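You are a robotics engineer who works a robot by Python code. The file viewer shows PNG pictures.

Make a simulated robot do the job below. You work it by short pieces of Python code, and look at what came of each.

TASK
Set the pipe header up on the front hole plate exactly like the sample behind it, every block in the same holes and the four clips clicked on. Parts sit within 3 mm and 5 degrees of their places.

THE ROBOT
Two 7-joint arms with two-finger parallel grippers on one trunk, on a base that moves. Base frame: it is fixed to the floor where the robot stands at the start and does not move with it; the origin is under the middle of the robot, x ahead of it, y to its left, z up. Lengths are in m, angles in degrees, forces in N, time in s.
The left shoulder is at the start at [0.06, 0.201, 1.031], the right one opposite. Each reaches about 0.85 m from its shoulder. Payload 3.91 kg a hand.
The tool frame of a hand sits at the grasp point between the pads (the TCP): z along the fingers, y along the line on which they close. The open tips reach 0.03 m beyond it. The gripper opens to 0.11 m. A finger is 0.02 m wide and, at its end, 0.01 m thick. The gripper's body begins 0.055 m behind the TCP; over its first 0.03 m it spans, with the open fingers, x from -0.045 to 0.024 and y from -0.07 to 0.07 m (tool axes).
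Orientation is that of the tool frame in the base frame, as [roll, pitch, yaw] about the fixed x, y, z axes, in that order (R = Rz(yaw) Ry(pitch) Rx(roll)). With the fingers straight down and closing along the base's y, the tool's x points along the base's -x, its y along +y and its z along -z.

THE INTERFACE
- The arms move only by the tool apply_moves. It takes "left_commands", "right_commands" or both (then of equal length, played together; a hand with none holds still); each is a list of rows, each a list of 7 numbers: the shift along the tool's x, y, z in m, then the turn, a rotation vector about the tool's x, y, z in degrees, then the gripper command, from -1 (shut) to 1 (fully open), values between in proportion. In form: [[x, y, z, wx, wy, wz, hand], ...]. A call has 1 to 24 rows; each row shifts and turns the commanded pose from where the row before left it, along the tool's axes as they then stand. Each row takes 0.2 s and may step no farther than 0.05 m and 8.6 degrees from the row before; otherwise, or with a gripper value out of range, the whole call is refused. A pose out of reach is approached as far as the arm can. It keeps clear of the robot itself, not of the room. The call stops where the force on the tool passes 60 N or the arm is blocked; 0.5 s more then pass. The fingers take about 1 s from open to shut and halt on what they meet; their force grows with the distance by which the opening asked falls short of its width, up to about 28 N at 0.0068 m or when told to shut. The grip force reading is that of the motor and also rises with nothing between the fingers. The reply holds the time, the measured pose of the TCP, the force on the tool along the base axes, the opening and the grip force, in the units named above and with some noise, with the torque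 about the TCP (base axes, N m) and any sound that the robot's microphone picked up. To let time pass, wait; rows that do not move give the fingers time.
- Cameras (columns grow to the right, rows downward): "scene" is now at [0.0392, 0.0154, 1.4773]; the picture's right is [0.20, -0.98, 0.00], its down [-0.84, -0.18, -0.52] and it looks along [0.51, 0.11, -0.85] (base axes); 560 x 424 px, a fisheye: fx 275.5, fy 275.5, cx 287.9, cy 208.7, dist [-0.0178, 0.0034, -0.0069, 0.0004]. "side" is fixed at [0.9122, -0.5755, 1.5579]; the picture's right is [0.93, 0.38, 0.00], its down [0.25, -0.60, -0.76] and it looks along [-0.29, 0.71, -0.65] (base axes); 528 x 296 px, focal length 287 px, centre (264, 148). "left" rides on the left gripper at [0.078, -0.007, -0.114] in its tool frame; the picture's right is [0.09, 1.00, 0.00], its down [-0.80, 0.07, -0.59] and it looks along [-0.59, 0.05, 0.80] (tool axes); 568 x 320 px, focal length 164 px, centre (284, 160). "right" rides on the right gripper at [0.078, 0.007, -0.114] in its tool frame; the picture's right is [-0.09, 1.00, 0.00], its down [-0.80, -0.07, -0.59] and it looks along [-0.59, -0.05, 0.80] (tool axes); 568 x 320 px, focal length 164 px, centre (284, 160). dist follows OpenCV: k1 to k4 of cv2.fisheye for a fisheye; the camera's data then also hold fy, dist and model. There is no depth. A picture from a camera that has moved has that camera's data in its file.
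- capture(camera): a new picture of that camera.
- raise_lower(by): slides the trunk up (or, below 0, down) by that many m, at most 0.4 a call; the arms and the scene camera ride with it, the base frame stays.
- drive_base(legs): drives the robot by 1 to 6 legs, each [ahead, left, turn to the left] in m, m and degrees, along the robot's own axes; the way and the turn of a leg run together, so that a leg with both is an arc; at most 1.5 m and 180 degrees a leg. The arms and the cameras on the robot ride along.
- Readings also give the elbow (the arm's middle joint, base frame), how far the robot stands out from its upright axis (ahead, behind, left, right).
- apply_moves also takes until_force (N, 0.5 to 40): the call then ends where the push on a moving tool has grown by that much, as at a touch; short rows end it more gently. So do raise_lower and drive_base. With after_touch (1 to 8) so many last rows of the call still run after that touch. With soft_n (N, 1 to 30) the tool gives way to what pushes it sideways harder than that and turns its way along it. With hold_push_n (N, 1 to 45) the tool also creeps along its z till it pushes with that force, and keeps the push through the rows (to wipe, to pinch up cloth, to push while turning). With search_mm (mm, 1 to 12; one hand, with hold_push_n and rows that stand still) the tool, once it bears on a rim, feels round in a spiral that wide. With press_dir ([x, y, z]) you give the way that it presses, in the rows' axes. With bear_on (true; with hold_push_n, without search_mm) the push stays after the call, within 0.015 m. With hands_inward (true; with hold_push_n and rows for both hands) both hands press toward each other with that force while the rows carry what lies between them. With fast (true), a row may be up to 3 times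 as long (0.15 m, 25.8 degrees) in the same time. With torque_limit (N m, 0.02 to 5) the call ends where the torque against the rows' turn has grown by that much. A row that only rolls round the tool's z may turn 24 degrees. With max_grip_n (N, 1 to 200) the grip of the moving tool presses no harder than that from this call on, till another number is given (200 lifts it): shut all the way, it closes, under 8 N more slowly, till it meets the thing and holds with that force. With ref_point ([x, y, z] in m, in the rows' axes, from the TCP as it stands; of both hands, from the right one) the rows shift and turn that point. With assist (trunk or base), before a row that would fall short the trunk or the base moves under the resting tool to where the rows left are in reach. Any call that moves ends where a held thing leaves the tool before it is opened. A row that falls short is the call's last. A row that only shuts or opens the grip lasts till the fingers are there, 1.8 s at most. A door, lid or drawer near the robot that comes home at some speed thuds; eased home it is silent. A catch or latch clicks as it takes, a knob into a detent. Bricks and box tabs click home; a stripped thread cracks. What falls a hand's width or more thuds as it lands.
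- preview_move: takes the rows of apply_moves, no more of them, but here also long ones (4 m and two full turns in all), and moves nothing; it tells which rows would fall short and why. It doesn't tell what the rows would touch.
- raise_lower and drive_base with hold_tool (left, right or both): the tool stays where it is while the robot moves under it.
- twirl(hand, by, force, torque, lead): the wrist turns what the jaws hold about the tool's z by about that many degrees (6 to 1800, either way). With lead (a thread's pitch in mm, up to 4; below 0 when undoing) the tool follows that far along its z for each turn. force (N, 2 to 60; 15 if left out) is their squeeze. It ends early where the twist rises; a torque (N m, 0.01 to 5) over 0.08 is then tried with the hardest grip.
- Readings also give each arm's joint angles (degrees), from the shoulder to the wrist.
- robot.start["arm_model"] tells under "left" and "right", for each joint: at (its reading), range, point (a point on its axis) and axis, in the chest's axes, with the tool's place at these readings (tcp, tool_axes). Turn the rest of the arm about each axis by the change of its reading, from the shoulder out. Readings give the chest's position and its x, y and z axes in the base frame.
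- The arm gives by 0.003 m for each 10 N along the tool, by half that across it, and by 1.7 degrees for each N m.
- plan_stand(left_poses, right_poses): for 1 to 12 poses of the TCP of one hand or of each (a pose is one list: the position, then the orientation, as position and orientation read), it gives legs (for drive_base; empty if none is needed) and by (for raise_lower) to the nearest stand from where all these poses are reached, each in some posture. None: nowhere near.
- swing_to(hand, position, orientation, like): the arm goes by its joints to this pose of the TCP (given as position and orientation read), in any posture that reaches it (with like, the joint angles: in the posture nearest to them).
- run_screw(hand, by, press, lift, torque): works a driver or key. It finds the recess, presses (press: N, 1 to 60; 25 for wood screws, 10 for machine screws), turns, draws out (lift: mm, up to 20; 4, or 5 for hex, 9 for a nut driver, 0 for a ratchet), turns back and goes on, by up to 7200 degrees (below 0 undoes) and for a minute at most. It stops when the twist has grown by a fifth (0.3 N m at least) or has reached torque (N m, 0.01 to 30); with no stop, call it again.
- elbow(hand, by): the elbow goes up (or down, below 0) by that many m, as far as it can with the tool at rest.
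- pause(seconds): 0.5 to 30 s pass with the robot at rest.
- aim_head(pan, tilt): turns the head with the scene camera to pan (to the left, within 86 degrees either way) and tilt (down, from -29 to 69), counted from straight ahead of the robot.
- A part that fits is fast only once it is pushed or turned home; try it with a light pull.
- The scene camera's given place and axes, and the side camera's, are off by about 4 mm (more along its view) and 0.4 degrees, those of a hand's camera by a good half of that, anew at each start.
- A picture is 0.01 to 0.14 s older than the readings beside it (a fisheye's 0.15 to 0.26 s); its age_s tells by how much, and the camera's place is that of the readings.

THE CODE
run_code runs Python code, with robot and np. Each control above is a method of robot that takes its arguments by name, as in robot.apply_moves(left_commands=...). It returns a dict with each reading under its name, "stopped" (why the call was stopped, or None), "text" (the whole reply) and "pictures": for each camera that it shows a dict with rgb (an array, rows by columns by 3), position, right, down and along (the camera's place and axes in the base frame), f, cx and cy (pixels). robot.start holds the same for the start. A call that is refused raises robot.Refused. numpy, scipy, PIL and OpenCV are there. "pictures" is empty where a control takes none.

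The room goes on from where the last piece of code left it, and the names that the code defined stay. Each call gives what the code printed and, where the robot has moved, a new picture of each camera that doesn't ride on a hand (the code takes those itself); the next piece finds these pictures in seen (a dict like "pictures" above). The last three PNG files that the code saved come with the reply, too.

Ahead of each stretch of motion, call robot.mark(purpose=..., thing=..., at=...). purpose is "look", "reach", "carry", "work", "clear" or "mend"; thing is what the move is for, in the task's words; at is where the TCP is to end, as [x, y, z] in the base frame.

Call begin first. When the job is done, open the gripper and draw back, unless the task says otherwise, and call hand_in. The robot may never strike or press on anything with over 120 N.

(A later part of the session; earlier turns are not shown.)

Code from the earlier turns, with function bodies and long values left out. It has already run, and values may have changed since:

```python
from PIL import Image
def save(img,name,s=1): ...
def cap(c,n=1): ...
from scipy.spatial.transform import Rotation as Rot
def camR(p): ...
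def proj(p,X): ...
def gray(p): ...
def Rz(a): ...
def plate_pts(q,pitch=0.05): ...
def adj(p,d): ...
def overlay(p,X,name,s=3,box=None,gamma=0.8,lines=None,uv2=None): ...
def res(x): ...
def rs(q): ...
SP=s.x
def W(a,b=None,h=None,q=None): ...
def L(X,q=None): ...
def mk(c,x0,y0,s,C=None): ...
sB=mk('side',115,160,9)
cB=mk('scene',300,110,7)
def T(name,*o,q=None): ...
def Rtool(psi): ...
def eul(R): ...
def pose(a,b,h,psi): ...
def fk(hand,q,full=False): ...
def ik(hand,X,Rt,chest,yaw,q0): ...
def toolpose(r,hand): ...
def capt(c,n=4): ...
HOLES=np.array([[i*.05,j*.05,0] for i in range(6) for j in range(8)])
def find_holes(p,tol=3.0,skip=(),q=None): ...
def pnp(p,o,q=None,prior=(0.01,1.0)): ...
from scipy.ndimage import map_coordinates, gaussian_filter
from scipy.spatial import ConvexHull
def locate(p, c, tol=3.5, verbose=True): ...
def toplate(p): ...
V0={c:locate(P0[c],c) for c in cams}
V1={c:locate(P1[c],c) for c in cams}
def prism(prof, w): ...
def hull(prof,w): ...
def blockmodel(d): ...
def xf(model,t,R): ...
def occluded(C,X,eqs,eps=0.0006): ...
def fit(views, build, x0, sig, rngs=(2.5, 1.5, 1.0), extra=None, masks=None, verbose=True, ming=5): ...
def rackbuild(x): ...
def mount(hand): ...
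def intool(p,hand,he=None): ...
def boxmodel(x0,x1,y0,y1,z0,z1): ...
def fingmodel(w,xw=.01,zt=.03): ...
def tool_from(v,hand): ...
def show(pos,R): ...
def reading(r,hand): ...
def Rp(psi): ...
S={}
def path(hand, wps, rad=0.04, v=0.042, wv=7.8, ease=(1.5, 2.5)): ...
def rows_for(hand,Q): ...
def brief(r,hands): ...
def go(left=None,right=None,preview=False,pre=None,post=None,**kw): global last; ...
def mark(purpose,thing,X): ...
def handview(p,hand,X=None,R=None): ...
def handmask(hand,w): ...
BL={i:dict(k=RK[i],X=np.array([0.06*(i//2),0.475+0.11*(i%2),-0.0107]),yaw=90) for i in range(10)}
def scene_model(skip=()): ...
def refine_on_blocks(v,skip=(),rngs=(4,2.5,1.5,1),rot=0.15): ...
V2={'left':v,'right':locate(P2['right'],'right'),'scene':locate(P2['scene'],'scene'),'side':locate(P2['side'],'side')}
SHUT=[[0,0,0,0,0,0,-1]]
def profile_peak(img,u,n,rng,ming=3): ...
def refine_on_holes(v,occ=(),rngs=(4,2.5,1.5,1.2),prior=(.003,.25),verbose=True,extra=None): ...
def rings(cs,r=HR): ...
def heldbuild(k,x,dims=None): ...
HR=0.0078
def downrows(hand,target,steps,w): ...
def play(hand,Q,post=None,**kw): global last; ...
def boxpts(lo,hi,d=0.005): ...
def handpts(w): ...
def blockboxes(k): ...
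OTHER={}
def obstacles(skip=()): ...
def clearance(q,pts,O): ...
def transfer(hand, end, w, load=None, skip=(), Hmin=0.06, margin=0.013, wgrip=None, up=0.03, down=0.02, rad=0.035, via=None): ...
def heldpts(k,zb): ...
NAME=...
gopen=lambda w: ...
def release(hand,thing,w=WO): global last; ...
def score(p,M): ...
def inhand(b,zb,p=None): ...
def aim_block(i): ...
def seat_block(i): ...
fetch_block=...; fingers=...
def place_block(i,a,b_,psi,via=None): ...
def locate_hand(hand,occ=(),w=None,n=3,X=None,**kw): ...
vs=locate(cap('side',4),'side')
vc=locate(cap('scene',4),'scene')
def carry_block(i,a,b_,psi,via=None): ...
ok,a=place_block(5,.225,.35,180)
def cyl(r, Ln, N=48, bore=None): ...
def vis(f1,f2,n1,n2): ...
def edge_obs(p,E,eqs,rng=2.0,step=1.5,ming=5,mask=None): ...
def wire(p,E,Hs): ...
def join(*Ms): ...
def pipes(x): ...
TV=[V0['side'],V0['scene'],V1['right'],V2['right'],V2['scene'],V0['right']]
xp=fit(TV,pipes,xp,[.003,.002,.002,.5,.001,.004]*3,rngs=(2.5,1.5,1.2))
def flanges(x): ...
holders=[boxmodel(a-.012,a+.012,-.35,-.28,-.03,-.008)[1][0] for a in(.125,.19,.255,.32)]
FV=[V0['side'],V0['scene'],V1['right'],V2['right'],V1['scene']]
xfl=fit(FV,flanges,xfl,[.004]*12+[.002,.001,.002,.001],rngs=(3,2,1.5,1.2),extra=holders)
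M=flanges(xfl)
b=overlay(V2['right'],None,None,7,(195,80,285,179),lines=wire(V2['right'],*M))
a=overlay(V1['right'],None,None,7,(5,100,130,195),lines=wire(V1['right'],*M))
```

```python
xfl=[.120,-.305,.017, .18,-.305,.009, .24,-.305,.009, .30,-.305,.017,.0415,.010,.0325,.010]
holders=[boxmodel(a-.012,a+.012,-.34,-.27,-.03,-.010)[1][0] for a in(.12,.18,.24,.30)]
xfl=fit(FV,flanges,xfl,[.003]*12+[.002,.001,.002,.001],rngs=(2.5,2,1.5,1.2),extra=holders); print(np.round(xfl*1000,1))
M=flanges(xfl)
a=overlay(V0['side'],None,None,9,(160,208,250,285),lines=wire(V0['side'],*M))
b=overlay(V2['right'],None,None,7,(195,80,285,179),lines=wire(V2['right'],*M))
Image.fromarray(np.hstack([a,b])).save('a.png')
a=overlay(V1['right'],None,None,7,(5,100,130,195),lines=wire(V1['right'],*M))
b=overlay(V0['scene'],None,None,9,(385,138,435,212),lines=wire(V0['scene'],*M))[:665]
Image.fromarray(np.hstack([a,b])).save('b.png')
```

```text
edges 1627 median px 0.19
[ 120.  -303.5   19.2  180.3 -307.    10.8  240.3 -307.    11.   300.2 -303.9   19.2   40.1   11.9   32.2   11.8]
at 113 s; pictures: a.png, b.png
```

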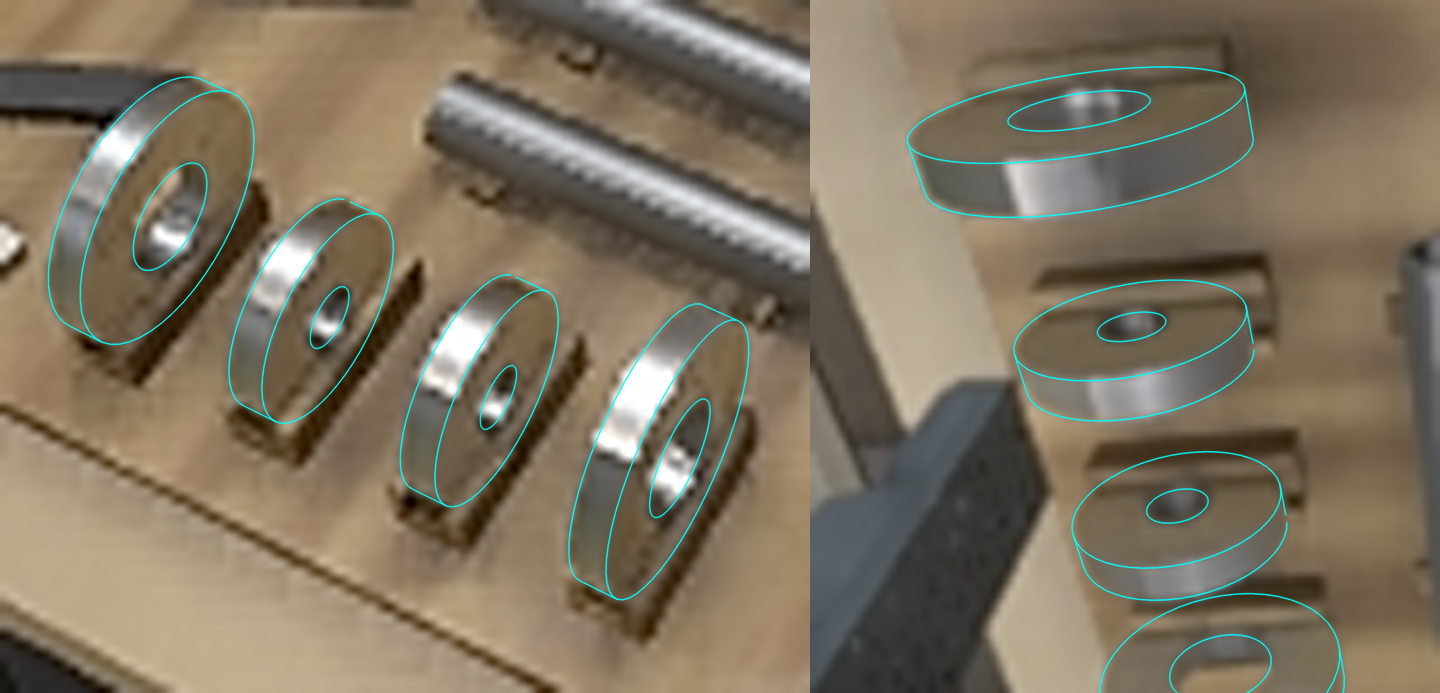

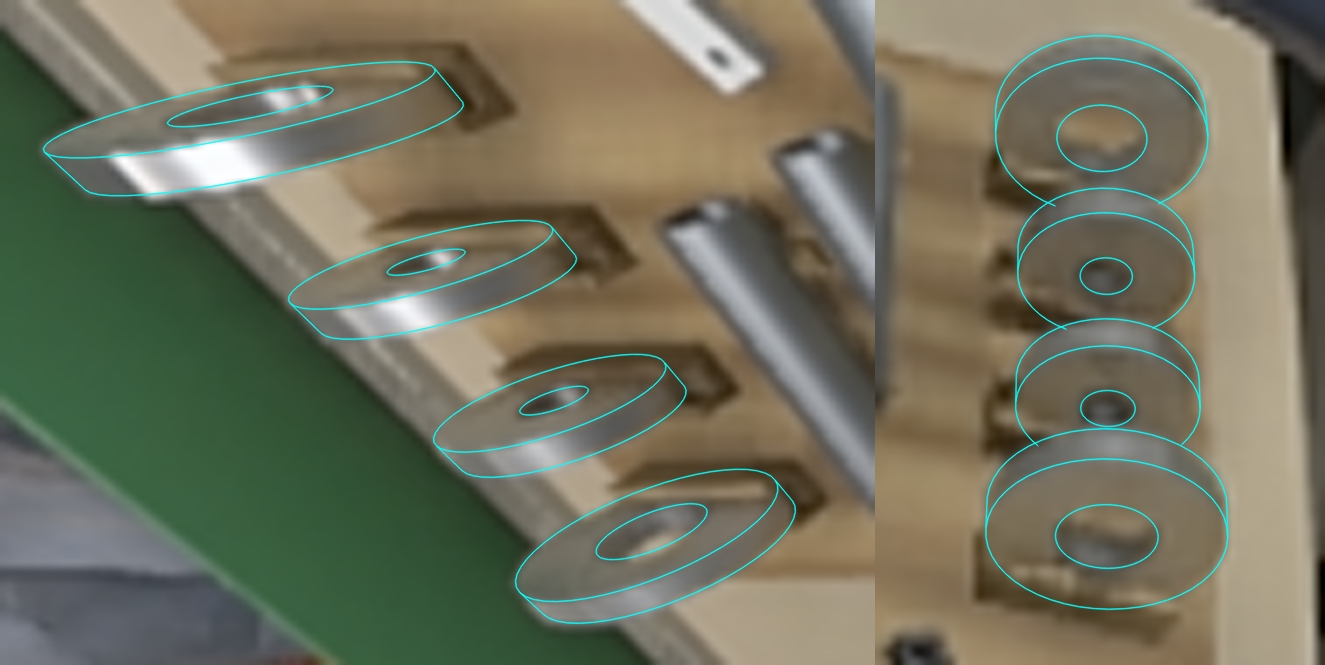

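```python
XFL=xfl[:12].reshape(4,3)
def clipmodel(Ln,w,t,sp=.058,rh=.0035):
    # origin at the middle of the top face
    E,Hs=boxmodel(-Ln/2,Ln/2,-w/2,w/2,-t,0); th=np.arange(13)*np.pi/6
    for s in(-1,1):
        c=np.c_[s*sp/2+rh*np.cos(th),rh*np.sin(th),0*th]
        E+=[(c[k],c[k+1],np.array([0,0,1.]),np.array([0,0,1.0001])) for k in range(12)]
    return E,Hs
def clips(x): return join(*[xf(clipmodel(*x[13:18]),np.array([x[3*i],x[3*i+1],x[12]]),Rz(x[3*i+2])) for i in range(4)])
xc=[.0327,-.3197,-9.3, .046,-.262,24, .0862,-.189,22.7, .0284,-.1418,-3.1, -.0115,.076,.018,.010,.058,.0035]
xc=fit([V0['side'],V0['scene'],V1['right'],V2['right'],V0['right']],clips,xc,[.002,.002,2]*4+[.002,.002,.002,.003,.001,.001],rngs=(2.5,2,1.5,1.2),extra=pipes(xp)[1]+flanges(xfl)[1])
print(np.round(xc[:12].reshape(4,3)*[1000,1000,1],1),np.round(xc[12:]*1000,1))
M=clips(xc)
a=overlay(V1['right'],None,None,7,(0,35,125,120),lines=wire(V1['right'],*M)); b=overlay(V2['right'],None,None,6,(200,0,345,100),lines=wire(V2['right'],*M))[:595]
Image.fromarray(np.hstack([a,b])).save('a.png')
SO=L(SP[:3]); SO=np.array([.355,0,.1])
def onsample(p):
    q=dict(p); q['position']=p['position']-SO; q.pop('_img',None); return q
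SV=[onsample(V2['side']),onsample(V2['scene']),onsample(V2['right'])]
SV[:2]=[refine_on_holes(v,occ=scene_model()[1]+[boxmodel(0,.25,.1,.25,.03,.07)[1][0],boxmodel(.18,.27,-.01,.36,0,.09)[1][0]],rngs=(1.5,1.2),prior=(.001,.03)) for v in SV[:2]]
def header(x):
    Ms=[xf(cyl(.0205,.335),np.array([.225,x[0],x[1]]),Rz(90)),xf(cyl(.013,.197),np.array([x[2],.225,x[3]]),np.eye(3)),xf(cyl(.013,.147),np.array([x[4],.125,x[3]]),np.eye(3))]
    Ms+=[xf(cyl(.04,.012,bore=.017),np.array([.225,b,x[5]]),Rz(90)) for b in(x[6],x[7])]
    Ms+=[xf(cyl(.032,.012,bore=.0095),np.array([a,b,x[8]]),np.eye(3)) for a,b in((x[9],.225),(x[10],.125))]
    Ms+=[xf(clipmodel(*xc[13:18]),np.array([.225,b,x[11]]),np.eye(3)) for b in(.05,.3)]
    Ms+=[xf(clipmodel(*xc[13:18]),np.array([a,b,x[12]]),Rz(90)) for a,b in((.05,.225),(.1,.125))]
    return join(*Ms)
xs=fit(SV,header,[.175,.044,.105,.044,.130,.044,0,.35,.044,0,.05,.076,.068],[.002]*13,rngs=(2,1.5,1.2),extra=scene_model()[1]); print(np.round(xs*1000,1))
M=join(header(xs),scene_model())
overlay(SV[0],None,'b.png',12,(305,98,420,205),lines=wire(SV[0],*M))
overlay(SV[1],None,'c.png',12,(285,52,415,135),lines=wire(SV[1],*M));
```

```text
edges 1745 median px 0.18
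[[  33.1 -319.6   -9.6]
 [  47.  -263.    22. ]
 [  86.3 -189.8   23.2]
 [  29.5 -141.5   -1.8]] [-11.1  76.   18.3   8.9  57.9   3.4]
holes 9 px 0.1 r 7.03
holes 18 px 0.11 r 6.98
edges 1788 median px 0.21
[175.6  38.3 105.5  43.5 129.9  46.2  -0.1 349.6  46.4   0.5  50.4  77.3  69.8]
at 113 s; pictures: a.png, b.png, c.png
```

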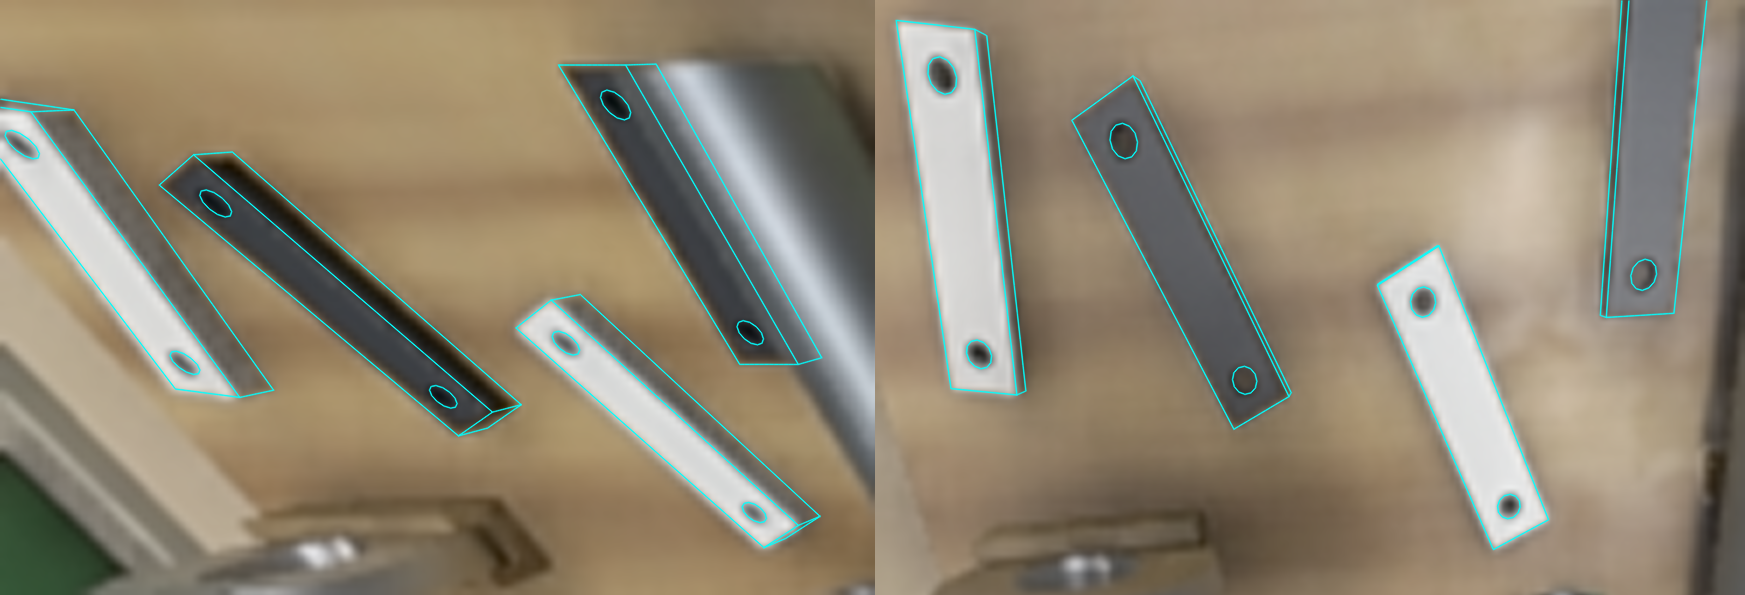

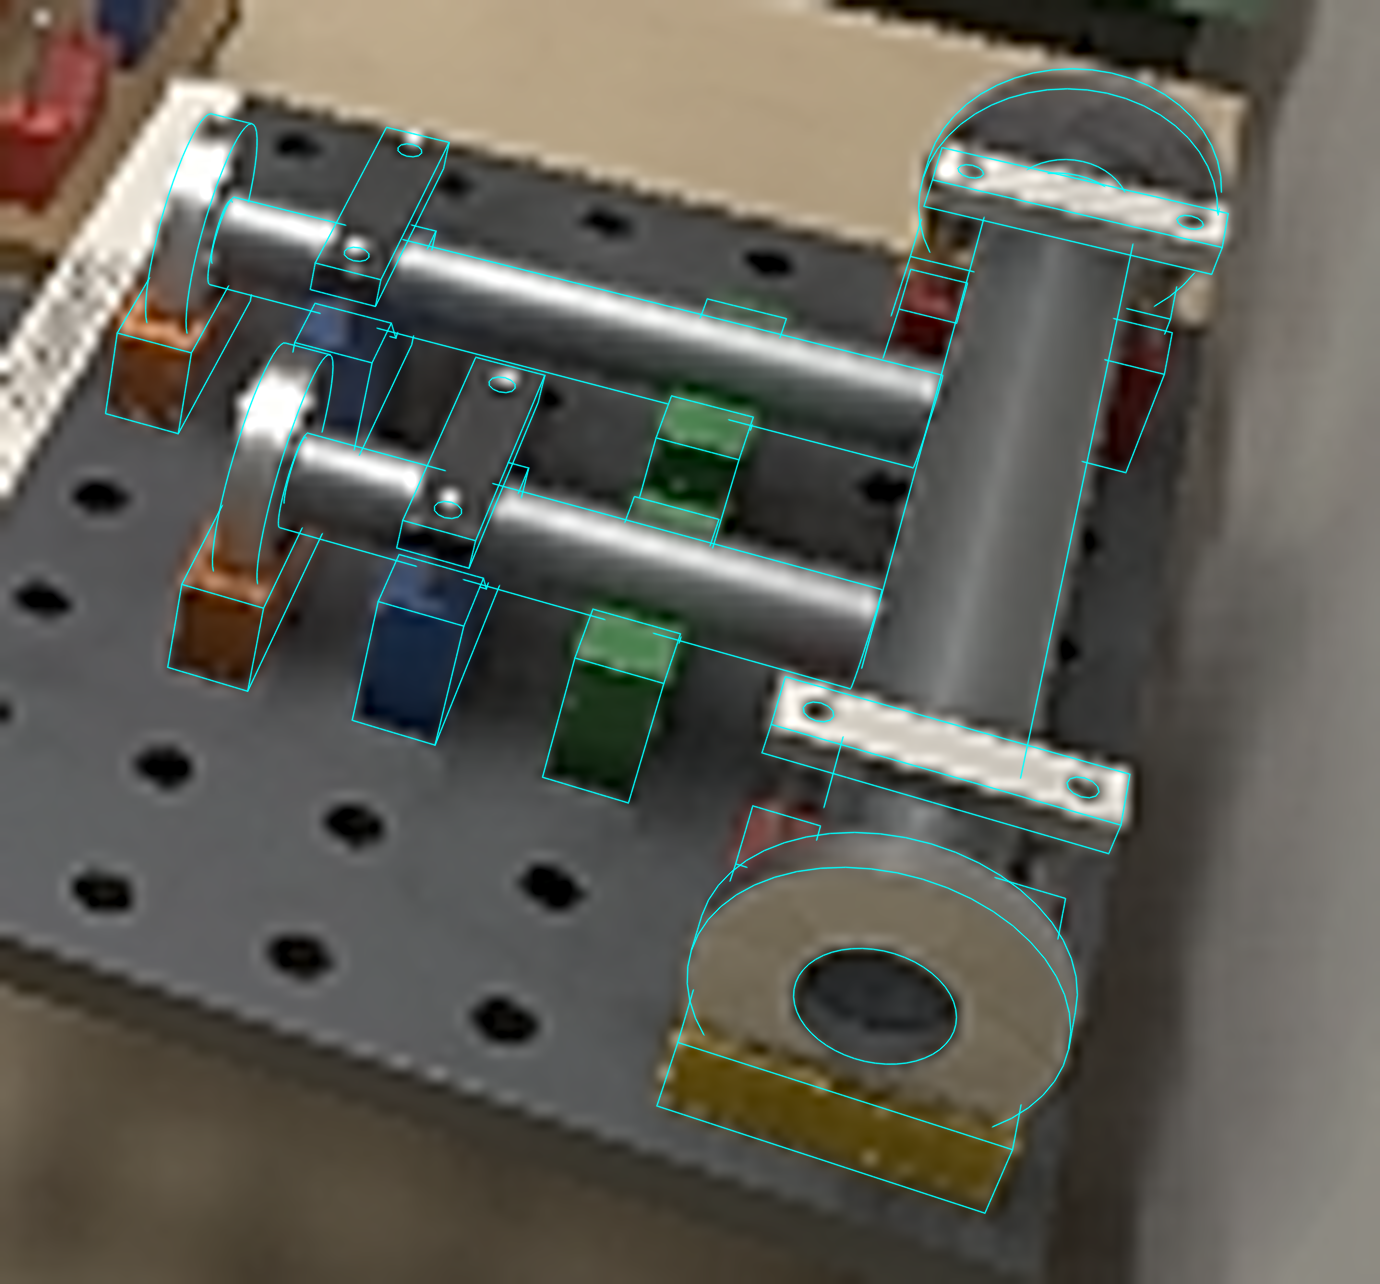

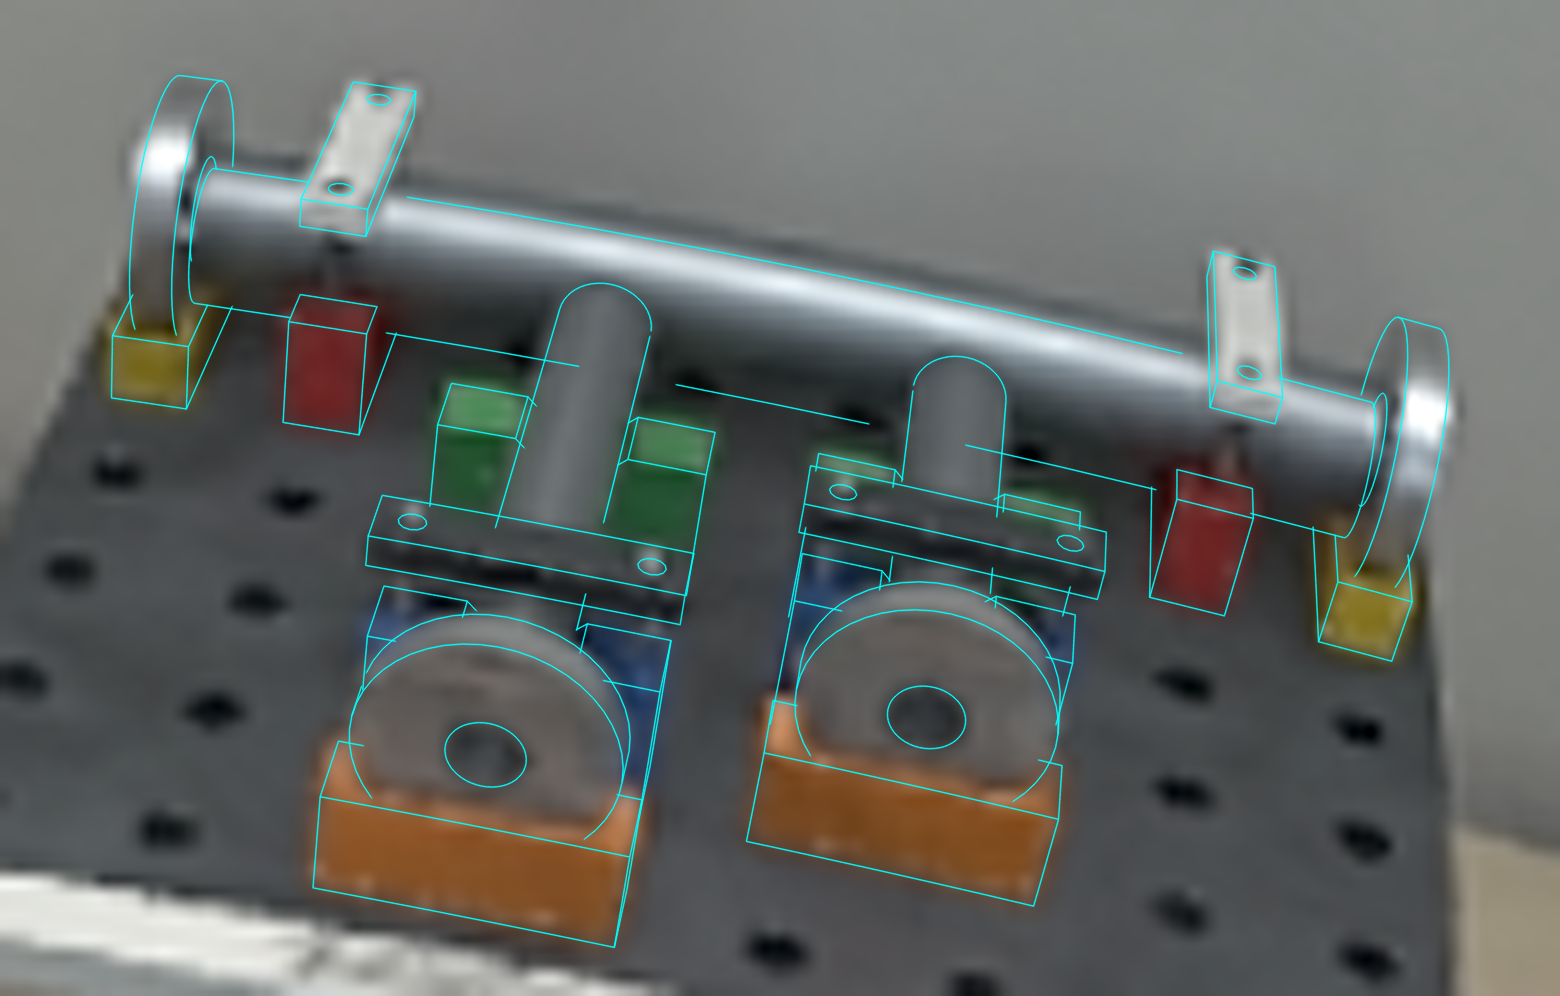

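```python
XC=xc[:12].reshape(4,3).copy(); CL=(.076,.018,.010,.058,.0035)
OTHER.clear()
OTHER['main']=((-.008,-.118,-.021),(.328,-.074,.022)); OTHER['long']=((.142,-.174,-.021),(.34,-.147,.006)); OTHER['short']=((.166,-.232,-.021),(.314,-.205,.006))
for i,R_ in enumerate((.04,.032,.032,.04)): OTHER['F%d'%i]=(XFL[i]-[.006,R_,R_],XFL[i]+[.006,R_,R_])
for i in range(4):
    c=np.array([[s*.038,t*.009,0] for s in(-1,1) for t in(-1,1)])@Rz(XC[i,2]).T+[XC[i,0],XC[i,1],0]
    OTHER['C%d'%i]=(np.r_[c.min(0)[:2],-.021],np.r_[c.max(0)[:2],-.011])
X,R=tool_from(V2['right'],'right'); print(show(X,R)); S['right']['X']=X.copy()
release('left',NAME['Y'])
mark('reach','main pipe (left hand draws back)',(0.16,-0.096,0.013))
lx=S['left']['X']
r=go(left=[(lx[0],lx[1],0.135,180,0.036,0.05),(0.20,0.57,0.16,180,0.11)],right=[(0.16,-0.096,0.13,180,0.062,0.06),(0.16,-0.096,0.065,180,0.062)])
vr,Xt,Rt=locate_hand('right')
vl,Xl,Rl=locate_hand('left')
overlay(vr,None,'a.png',3,(0,0,568,220),lines=wire(vr,*join(pipes(xp),scene_model()))+rings(HOLES[HOLES[:,1]<.12]))
overlay(vl,None,'b.png',4,(0,0,400,220),lines=wire(vl,*scene_model()));
```

```text
pos [ 120.6 -219.5  198.9] psi 180.20 tilt [-0.22  0.22]
left t 117.2 stop None | read pos [198.8 570.9 157.3] psi 179.72 tilt [-0.2 -0.3] | F [-0.4  0.3 -0.1] M [ 0.03 -0.01  0.01] w 0.1075 gf 0.0 q [ 12  29  -3  73 -19  74 -13]
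right t 117.2 stop None | read pos [160.3 -94.5  62.7] psi 180.02 tilt [-0.2 -0. ] | F [-0.5  0.7 -0.1] M [ 0.   -0.01  0.01] w 0.062 gf 0.1 q [ 11  25   6 105 -29  52  16]
  >> ["left joints allow a turn about the tool's z of: [170.0, -230.0]", "right joints allow a turn about the tool's z of: [230.0, -210.0]"]
holes 11 px 0.12 r 7.58
seen pos [159.  -93.8  66. ] psi 179.99 tilt [-0.17  0.13] minus reckoned [-1.   2.2  1. ]
holes 5 px 0.12 r 7.19
seen pos [198.3 570.4 159.6] psi 179.84 tilt [ 0.08 -0.3 ] minus reckoned [-1.7  0.4 -0.4]
at 117 s; pictures: scene, side, a.png, b.png
```

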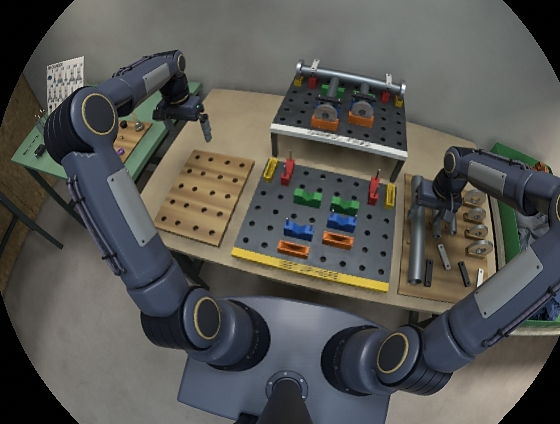

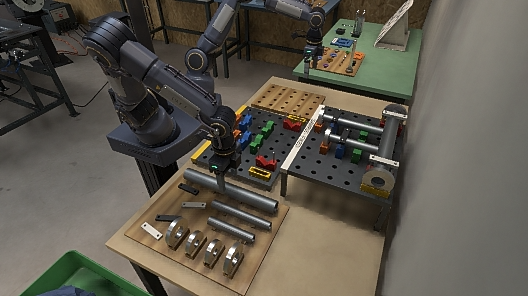

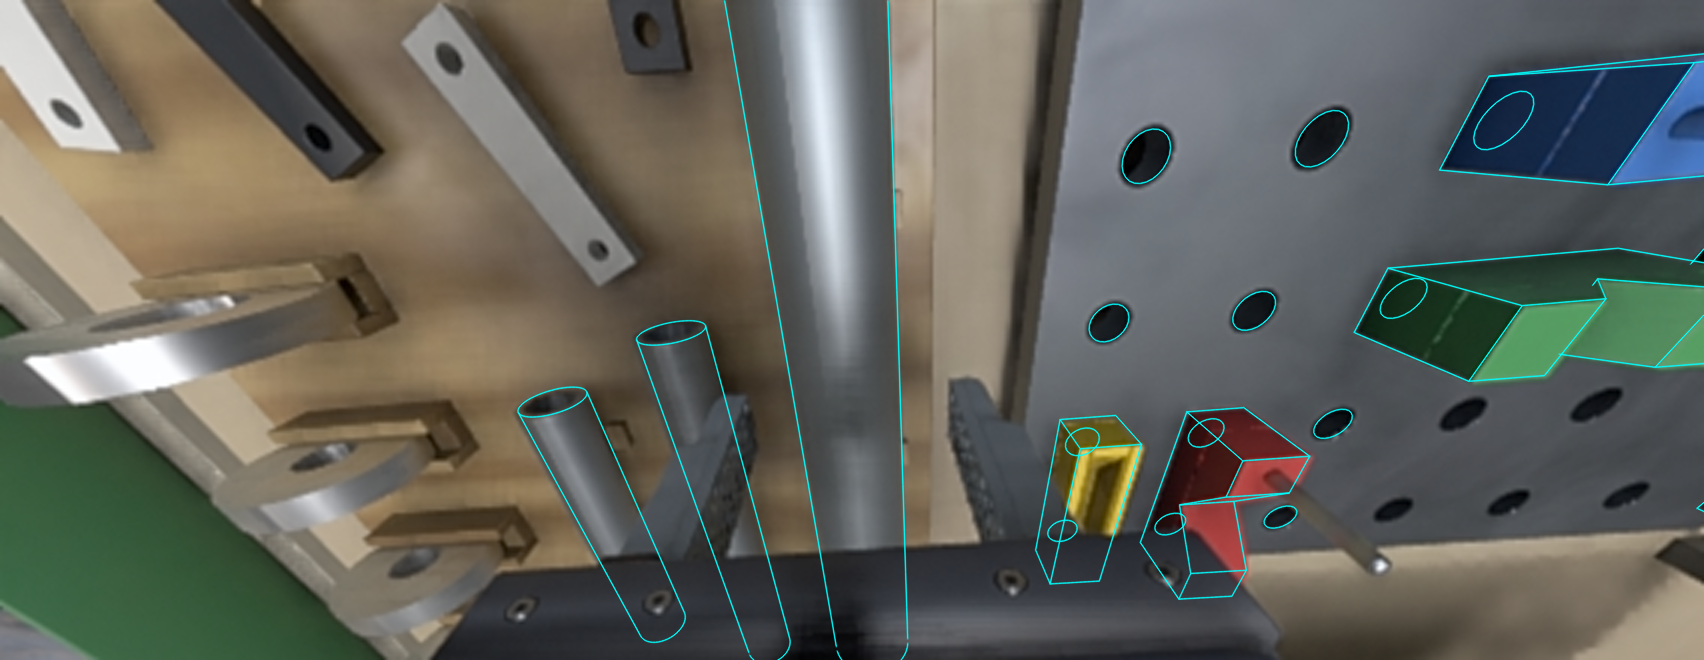

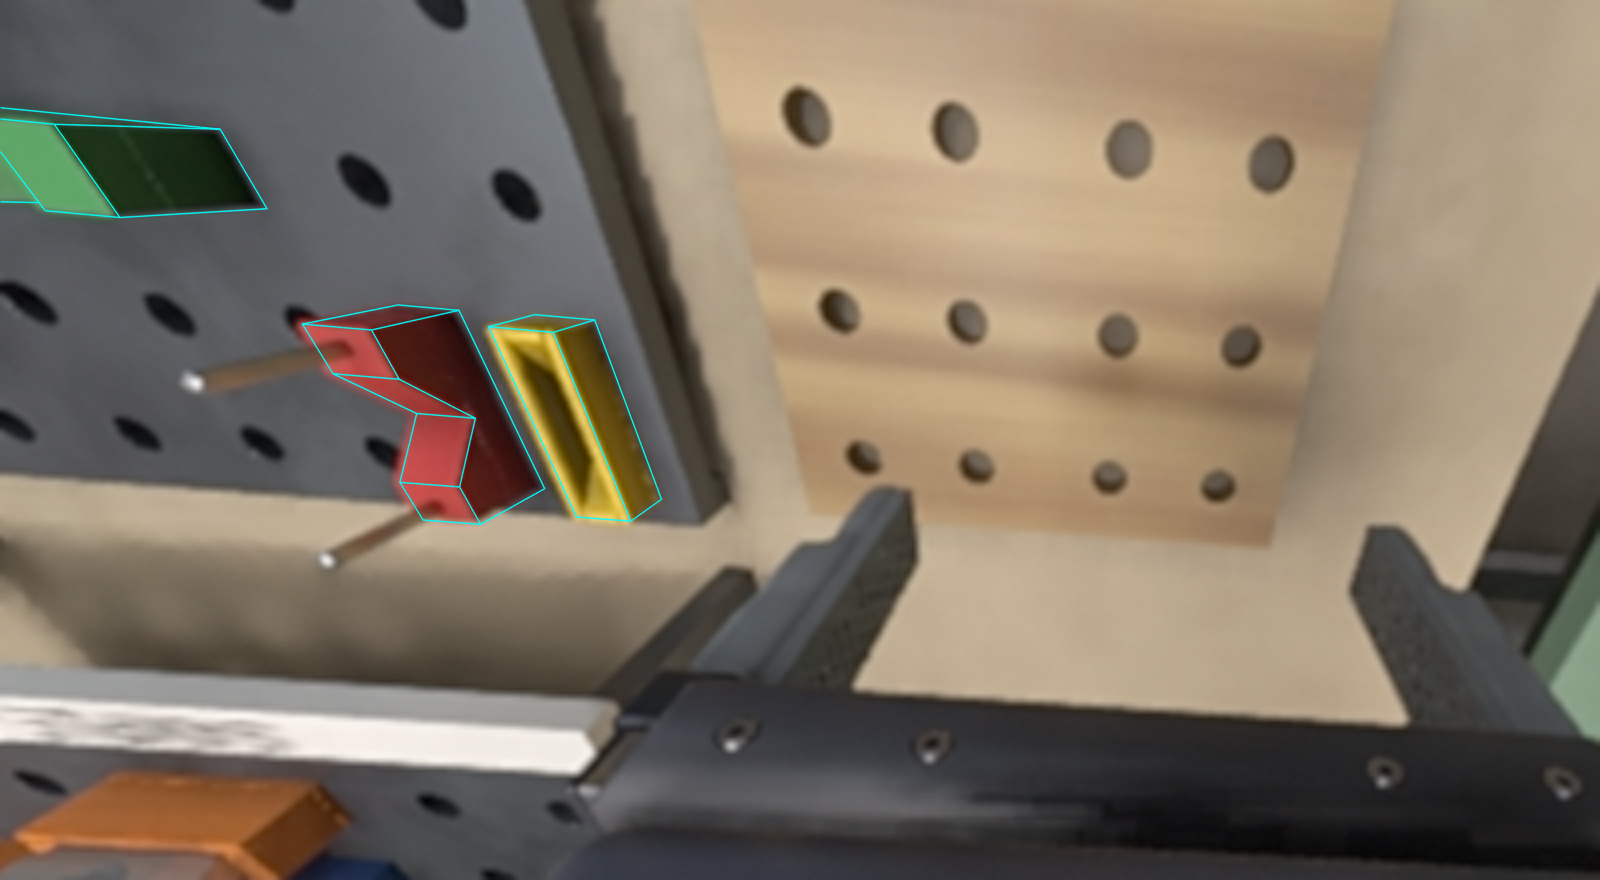

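```python
V3r=vr
xp2=fit(TV+[vr],pipes,xp,[.003,.002,.002,.5,.001,.004]*3,rngs=(1.5,1.2)); print(np.round(xp2.reshape(3,6)*[1000,1000,1000,1,1000,1000],1))
xp=xp2; XP=xp.reshape(3,6)
S['right']['X']=Xt.copy()
r=go(right=[(.1598,XP[0,1],0.055,180,.062),(.1598,XP[0,1],0.013,180,.062)],post=SHUT,v=0.025)
vg,Xg,Rg=locate_hand('right',w=.042,occ=pipes(xp)[1])
def pipepts(r,Ln,z,x0=0):
    th=np.linspace(0,2*np.pi,16,endpoint=False)
    return np.array([[x0+x,r*np.cos(t),z+r*np.sin(t)] for x in np.linspace(-Ln/2,Ln/2,int(Ln/.005)) for t in th])
ld=pipepts(.0215,.337,.013)
for via in((.13,.03,235),(.12,.05,250)):
    try:
        wps=transfer('right',np.array([.225,.175,.075,270]),0,load=ld,skip=('main',),wgrip=.042,up=0.03,down=0.035,via=via,margin=.015); print(wps)
        go(right=wps,preview=True,v=.035,wv=6.5)
    except Exception as e: print(e)
save(vg['rgb'],'a.png',2)
```

```text
edges 1952 median px 0.24
[[ 159.8  -95.8    0.1   -0.    20.8  335.4]
 [ 241.2 -160.4   -9.4    0.1   12.9  197.4]
 [ 240.3 -218.7   -9.4   -0.    13.1  146.1]]
right t 119.7 stop None | read pos [162.2 -96.3   9.3] psi 180.02 tilt [-0.4  0.4] | F [-1.   3.8  1.5] M [ 0.02 -0.01 -0.01] w 0.0421 gf 27.4 q [ 12  31   4 107 -32  44  18]
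  >> ["right joints allow a turn about the tool's z of: [230.0, -210.0]"]
holes 7 px 0.15 r 7.75
seen pos [159.5 -95.8  13.1] psi 180.00 tilt [-0.31  0.35] minus reckoned [-0.3  0.1  0.1]
arc height 0.16 tightest sample
[(np.float64(0.1598), np.float64(-0.09584927871975349), np.float64(0.16000000000000003), np.float64(180.0), 0.0, 0.05500000000000001), (0.13, 0.03, np.float64(0.16000000000000003), 235, 0, 0.1), (np.float64(0.225), np.float64(0.175), np.float64(0.16000000000000003), np.float64(270.0), 0, np.float64(0.05000000000000003)), (np.float64(0.225), np.float64(0.175), np.float64(0.075), np.float64(270.0), 0)]
21 rows
every row is in reach
arc height 0.16 tightest sample
[(np.float64(0.1598), np.float64(-0.09584927871975349), np.float64(0.16000000000000003), np.float64(180.0), 0.0, 0.05500000000000001), (0.12, 0.05, np.float64(0.16000000000000003), 250, 0, 0.1), (np.float64(0.225), np.float64(0.175), np.float64(0.16000000000000003), np.float64(270.0), 0, np.float64(0.05000000000000003)), (np.float64(0.225), np.float64(0.175), np.float64(0.075), np.float64(270.0), 0)]
22 rows
every row is in reach
at 120 s; pictures: scene, side, a.png
```

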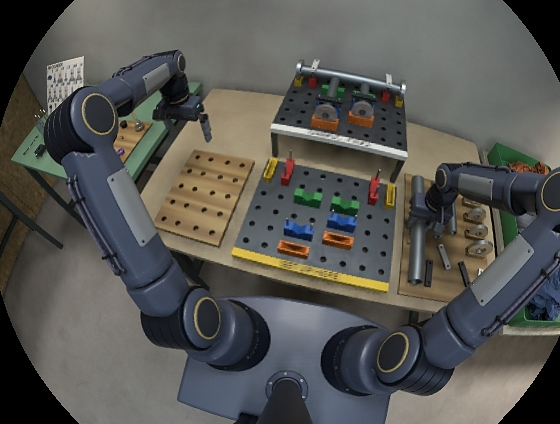

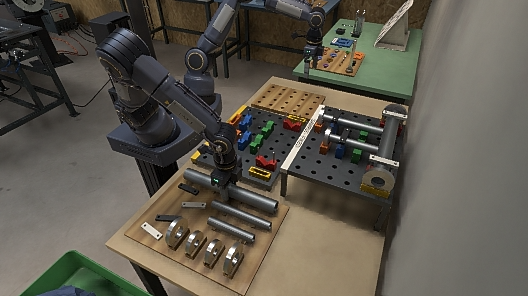

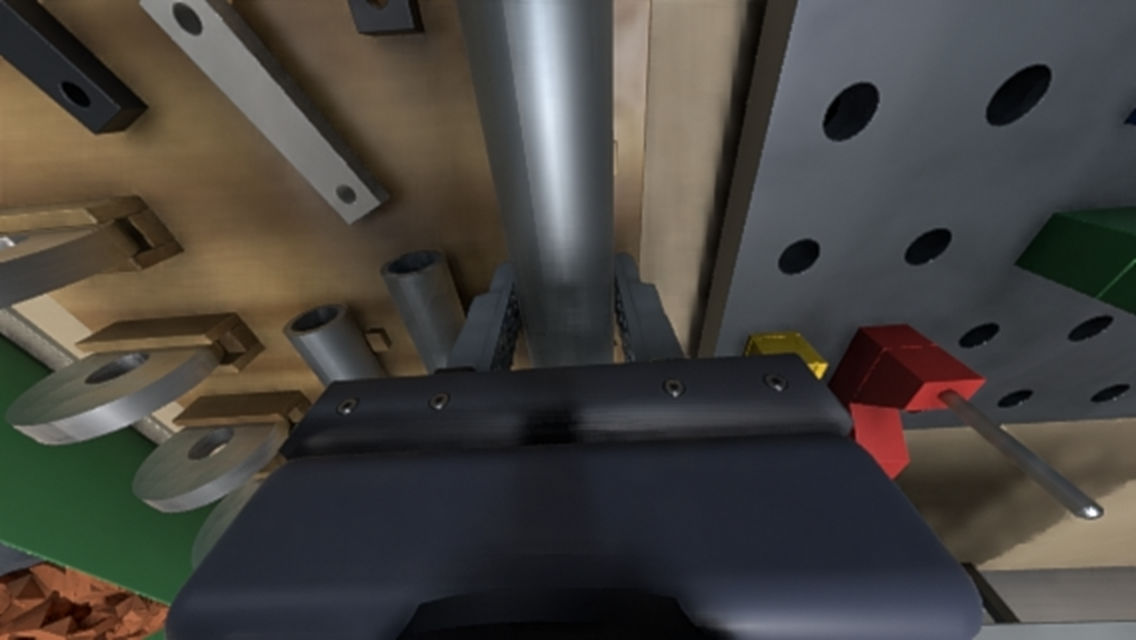

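```python
S['right']['X']=Xg.copy(); PIN=Rg.T@(np.array([XP[0,0],XP[0,1],0.0])-Xg); print(PIN)
mark('carry','main pipe',(.225,.175,.059))
x0=S['right']['X']
r=go(right=[(x0[0],x0[1],.17,180,0,.055),(.125,.04,.17,243,0,.1),(.225,.175,.17,270,0,.045),(.225,.175,.112,270,0)],v=.036,wv=6.5)
del OTHER['main']
Mp=xf(cyl(.0212,.335),S['right']['X']+S['right']['R']@PIN,Rz(90))
vr,Xt,Rt=locate_hand('right',w=.042,occ=Mp[1]); print('pipe by hand',(Xt+Rt@PIN)*1000)
def relocate(c,V,n=4):
    # the same fixed camera, new picture; its pose is checked on the free holes
    q=dict(V); q['rgb']=cap(c,n)['rgb']; q.pop('_img',None); return q
VS=dict(V0['side']); VS['position']=np.mean([v['position'] for v in(V0['side'],V1['side'],V2['side'])],0)
for k in('right','down','along'): VS[k]=np.mean([v[k] for v in(V0['side'],V1['side'],V2['side'])],0)
VC=dict(V2['scene']); VL=vl
vs=relocate('side',VS); vc=relocate('scene',VC); vl=relocate('left',VL)
Mp=xf(cyl(.0212,.335),Xt+Rt@PIN,Rz(90)); M=join(Mp,scene_model())
overlay(vs,None,'a.png',10,(215,85,335,190),lines=wire(vs,*M))
overlay(vc,None,'b.png',9,(245,130,420,250),lines=wire(vc,*M))
overlay(vl,None,'c.png',6,(0,30,220,180),lines=wire(vl,*M));
```

```text
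[-0.0003 -0.0001  0.0131]
right t 124.9 stop None | read pos [226.5 172.7 109.8] psi 269.92 tilt [0.  0.4] | F [  0.1   0.3 -10.2] M [0.03 0.   0.01] w 0.0414 gf 26.5 q [-10  50  26  76 -39  73 -40]
  >> ["right joints allow a turn about the tool's z of: [270.0, -140.0]"]
too few holes 2
Traceback (most recent call last):
  File "code40", line 8, in <module>
    vr,Xt,Rt=locate_hand('right',w=.042,occ=Mp[1]); print('pipe by hand',(Xt+Rt@PIN)*1000)
    ^^^^^^^^
TypeError: cannot unpack non-iterable NoneType object
at 125 s; pictures: scene, side
```

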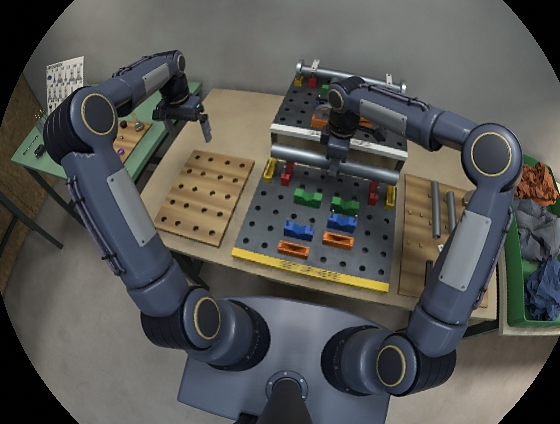

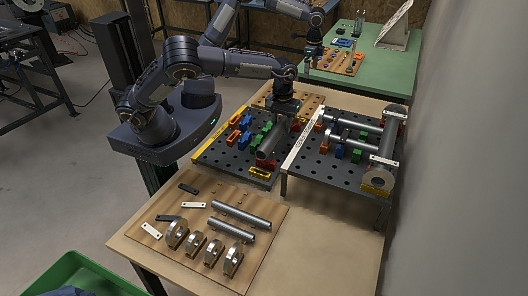

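```python
def holemodel(cs,r=HR):
    th=np.arange(17)*np.pi/8; E=[]
    for c in cs:
        P_=c+r*np.c_[np.cos(th),np.sin(th),0*th]; E+=[(P_[k],P_[k+1],np.array([0,0,1.]),np.array([0,0,1.0001])) for k in range(16)]
    return E,[]
def freeholes():
    return [c for c in HOLES if all(np.linalg.norm(c[:2]-b['X'][:2])>.03 for b in BL.values())]
def refine_on(v,M,occ=(),rngs=(3.5,2.5,1.5,1.1),rot=0.15,pos=.003):
    C=v['position']; v=dict(v); v['occ']=list(occ)
    def bb(x):
        R=Rot.from_rotvec(np.radians(x[3:])).as_matrix(); return xf(M,C-R.T@(C+x[:3]),R.T)
    x=fit([v],bb,np.zeros(6),[pos]*3+[rot]*3,rngs=rngs,ming=3); R=Rot.from_rotvec(np.radians(x[3:])).as_matrix()
    q=dict(v); q['position']=C+x[:3]; q.pop('occ')
    for k in('right','down','along'): q[k]=R@v[k]
    return q
PARTS={}
def locate2(hand,occ=(),w=None,n=3,X=None,extra=None,**kw):
    p=cap(hand,n); v=handview(p,hand,X); v['mask']=handmask(hand,w or S[hand]['w'])
    M=join(scene_model(),holemodel(freeholes()),*([extra] if extra else []))
    v=refine_on(v,M,list(occ)+[h for m in PARTS.values() for h in m[1]],**kw)
    Xt,Rt=tool_from(v,hand); print('seen',show(Xt,Rt),'minus reckoned',np.round((Xt-S[hand]['X'])*1000,1)); return v,Xt,Rt
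vr,Xt,Rt=locate2('right',w=.042,occ=Mp[1],X=np.array([.225,.173,.113])); print('pipe by hand',(Xt+Rt@PIN)*1000)
def relocate(c,V,n=4):
    q=dict(V); q['rgb']=cap(c,n)['rgb']; q.pop('_img',None); return q
VS=dict(V0['side']); VS['position']=np.mean([v['position'] for v in(V0['side'],V1['side'],V2['side'])],0)
for k in('right','down','along'): VS[k]=np.mean([v[k] for v in(V0['side'],V1['side'],V2['side'])],0)
VC=dict(V2['scene']); VL=vl
Mp=xf(cyl(.0212,.335),Xt+Rt@PIN,Rz(90)); M=join(Mp,scene_model())
vs=relocate('side',VS); vc=relocate('scene',VC); vl=relocate('left',VL)
vc=refine_on_holes(vc,occ=M[1],rngs=(1.5,1.2),prior=(.002,.1))
Rpi=lambda x:Rz(90+x[3])@Rot.from_euler('y',x[4],degrees=True).as_matrix()
pm=lambda x:xf(cyl(.0212,x[5]),x[:3],Rpi(x))
hb=xf(boxmodel(-.05,.1,-.08,.08,-.2,-.055),Xt,Rt)[1]+xf(fingers(.042),Xt,Rt)[1]
x=fit([vs,vc,vl,vr],pm,list(Xt+Rt@PIN)+[0,0,.335],[.002,.003,.002,.4,.6,.001],rngs=(2.5,1.5,1.2),extra=hb); print('pipe by edges',x[:3]*1000,x[3:5],x[5]*1000)
M=join(pm(x),scene_model())
a=overlay(vs,None,None,8,(235,85,320,185),lines=wire(vs,*M)); b=overlay(vl,None,None,5,(0,20,200,180),lines=wire(vl,*M))
Image.fromarray(np.hstack([a,b])).save('a.png')
overlay(vc,None,'b.png',9,(245,130,420,220),lines=wire(vc,*M))
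overlay(vr,None,'c.png',3,(0,0,568,220),lines=wire(vr,*join(M,holemodel(freeholes()))));
```

```text
edges 1080 median px 0.3
seen pos [225.8 172.6 112.8] psi 269.93 tilt [-0.07  0.07] minus reckoned [ 0.8 -2.4  0.8]
pipe by hand [225.9002 173.0116  99.6777]
holes 24 px 0.11 r 7.23
edges 211 median px 0.21
pipe by edges [225.8725 173.0361  97.8495] [ 0.1277 -0.6747] 333.1620059314832
at 125 s; pictures: a.png, b.png, c.png
```

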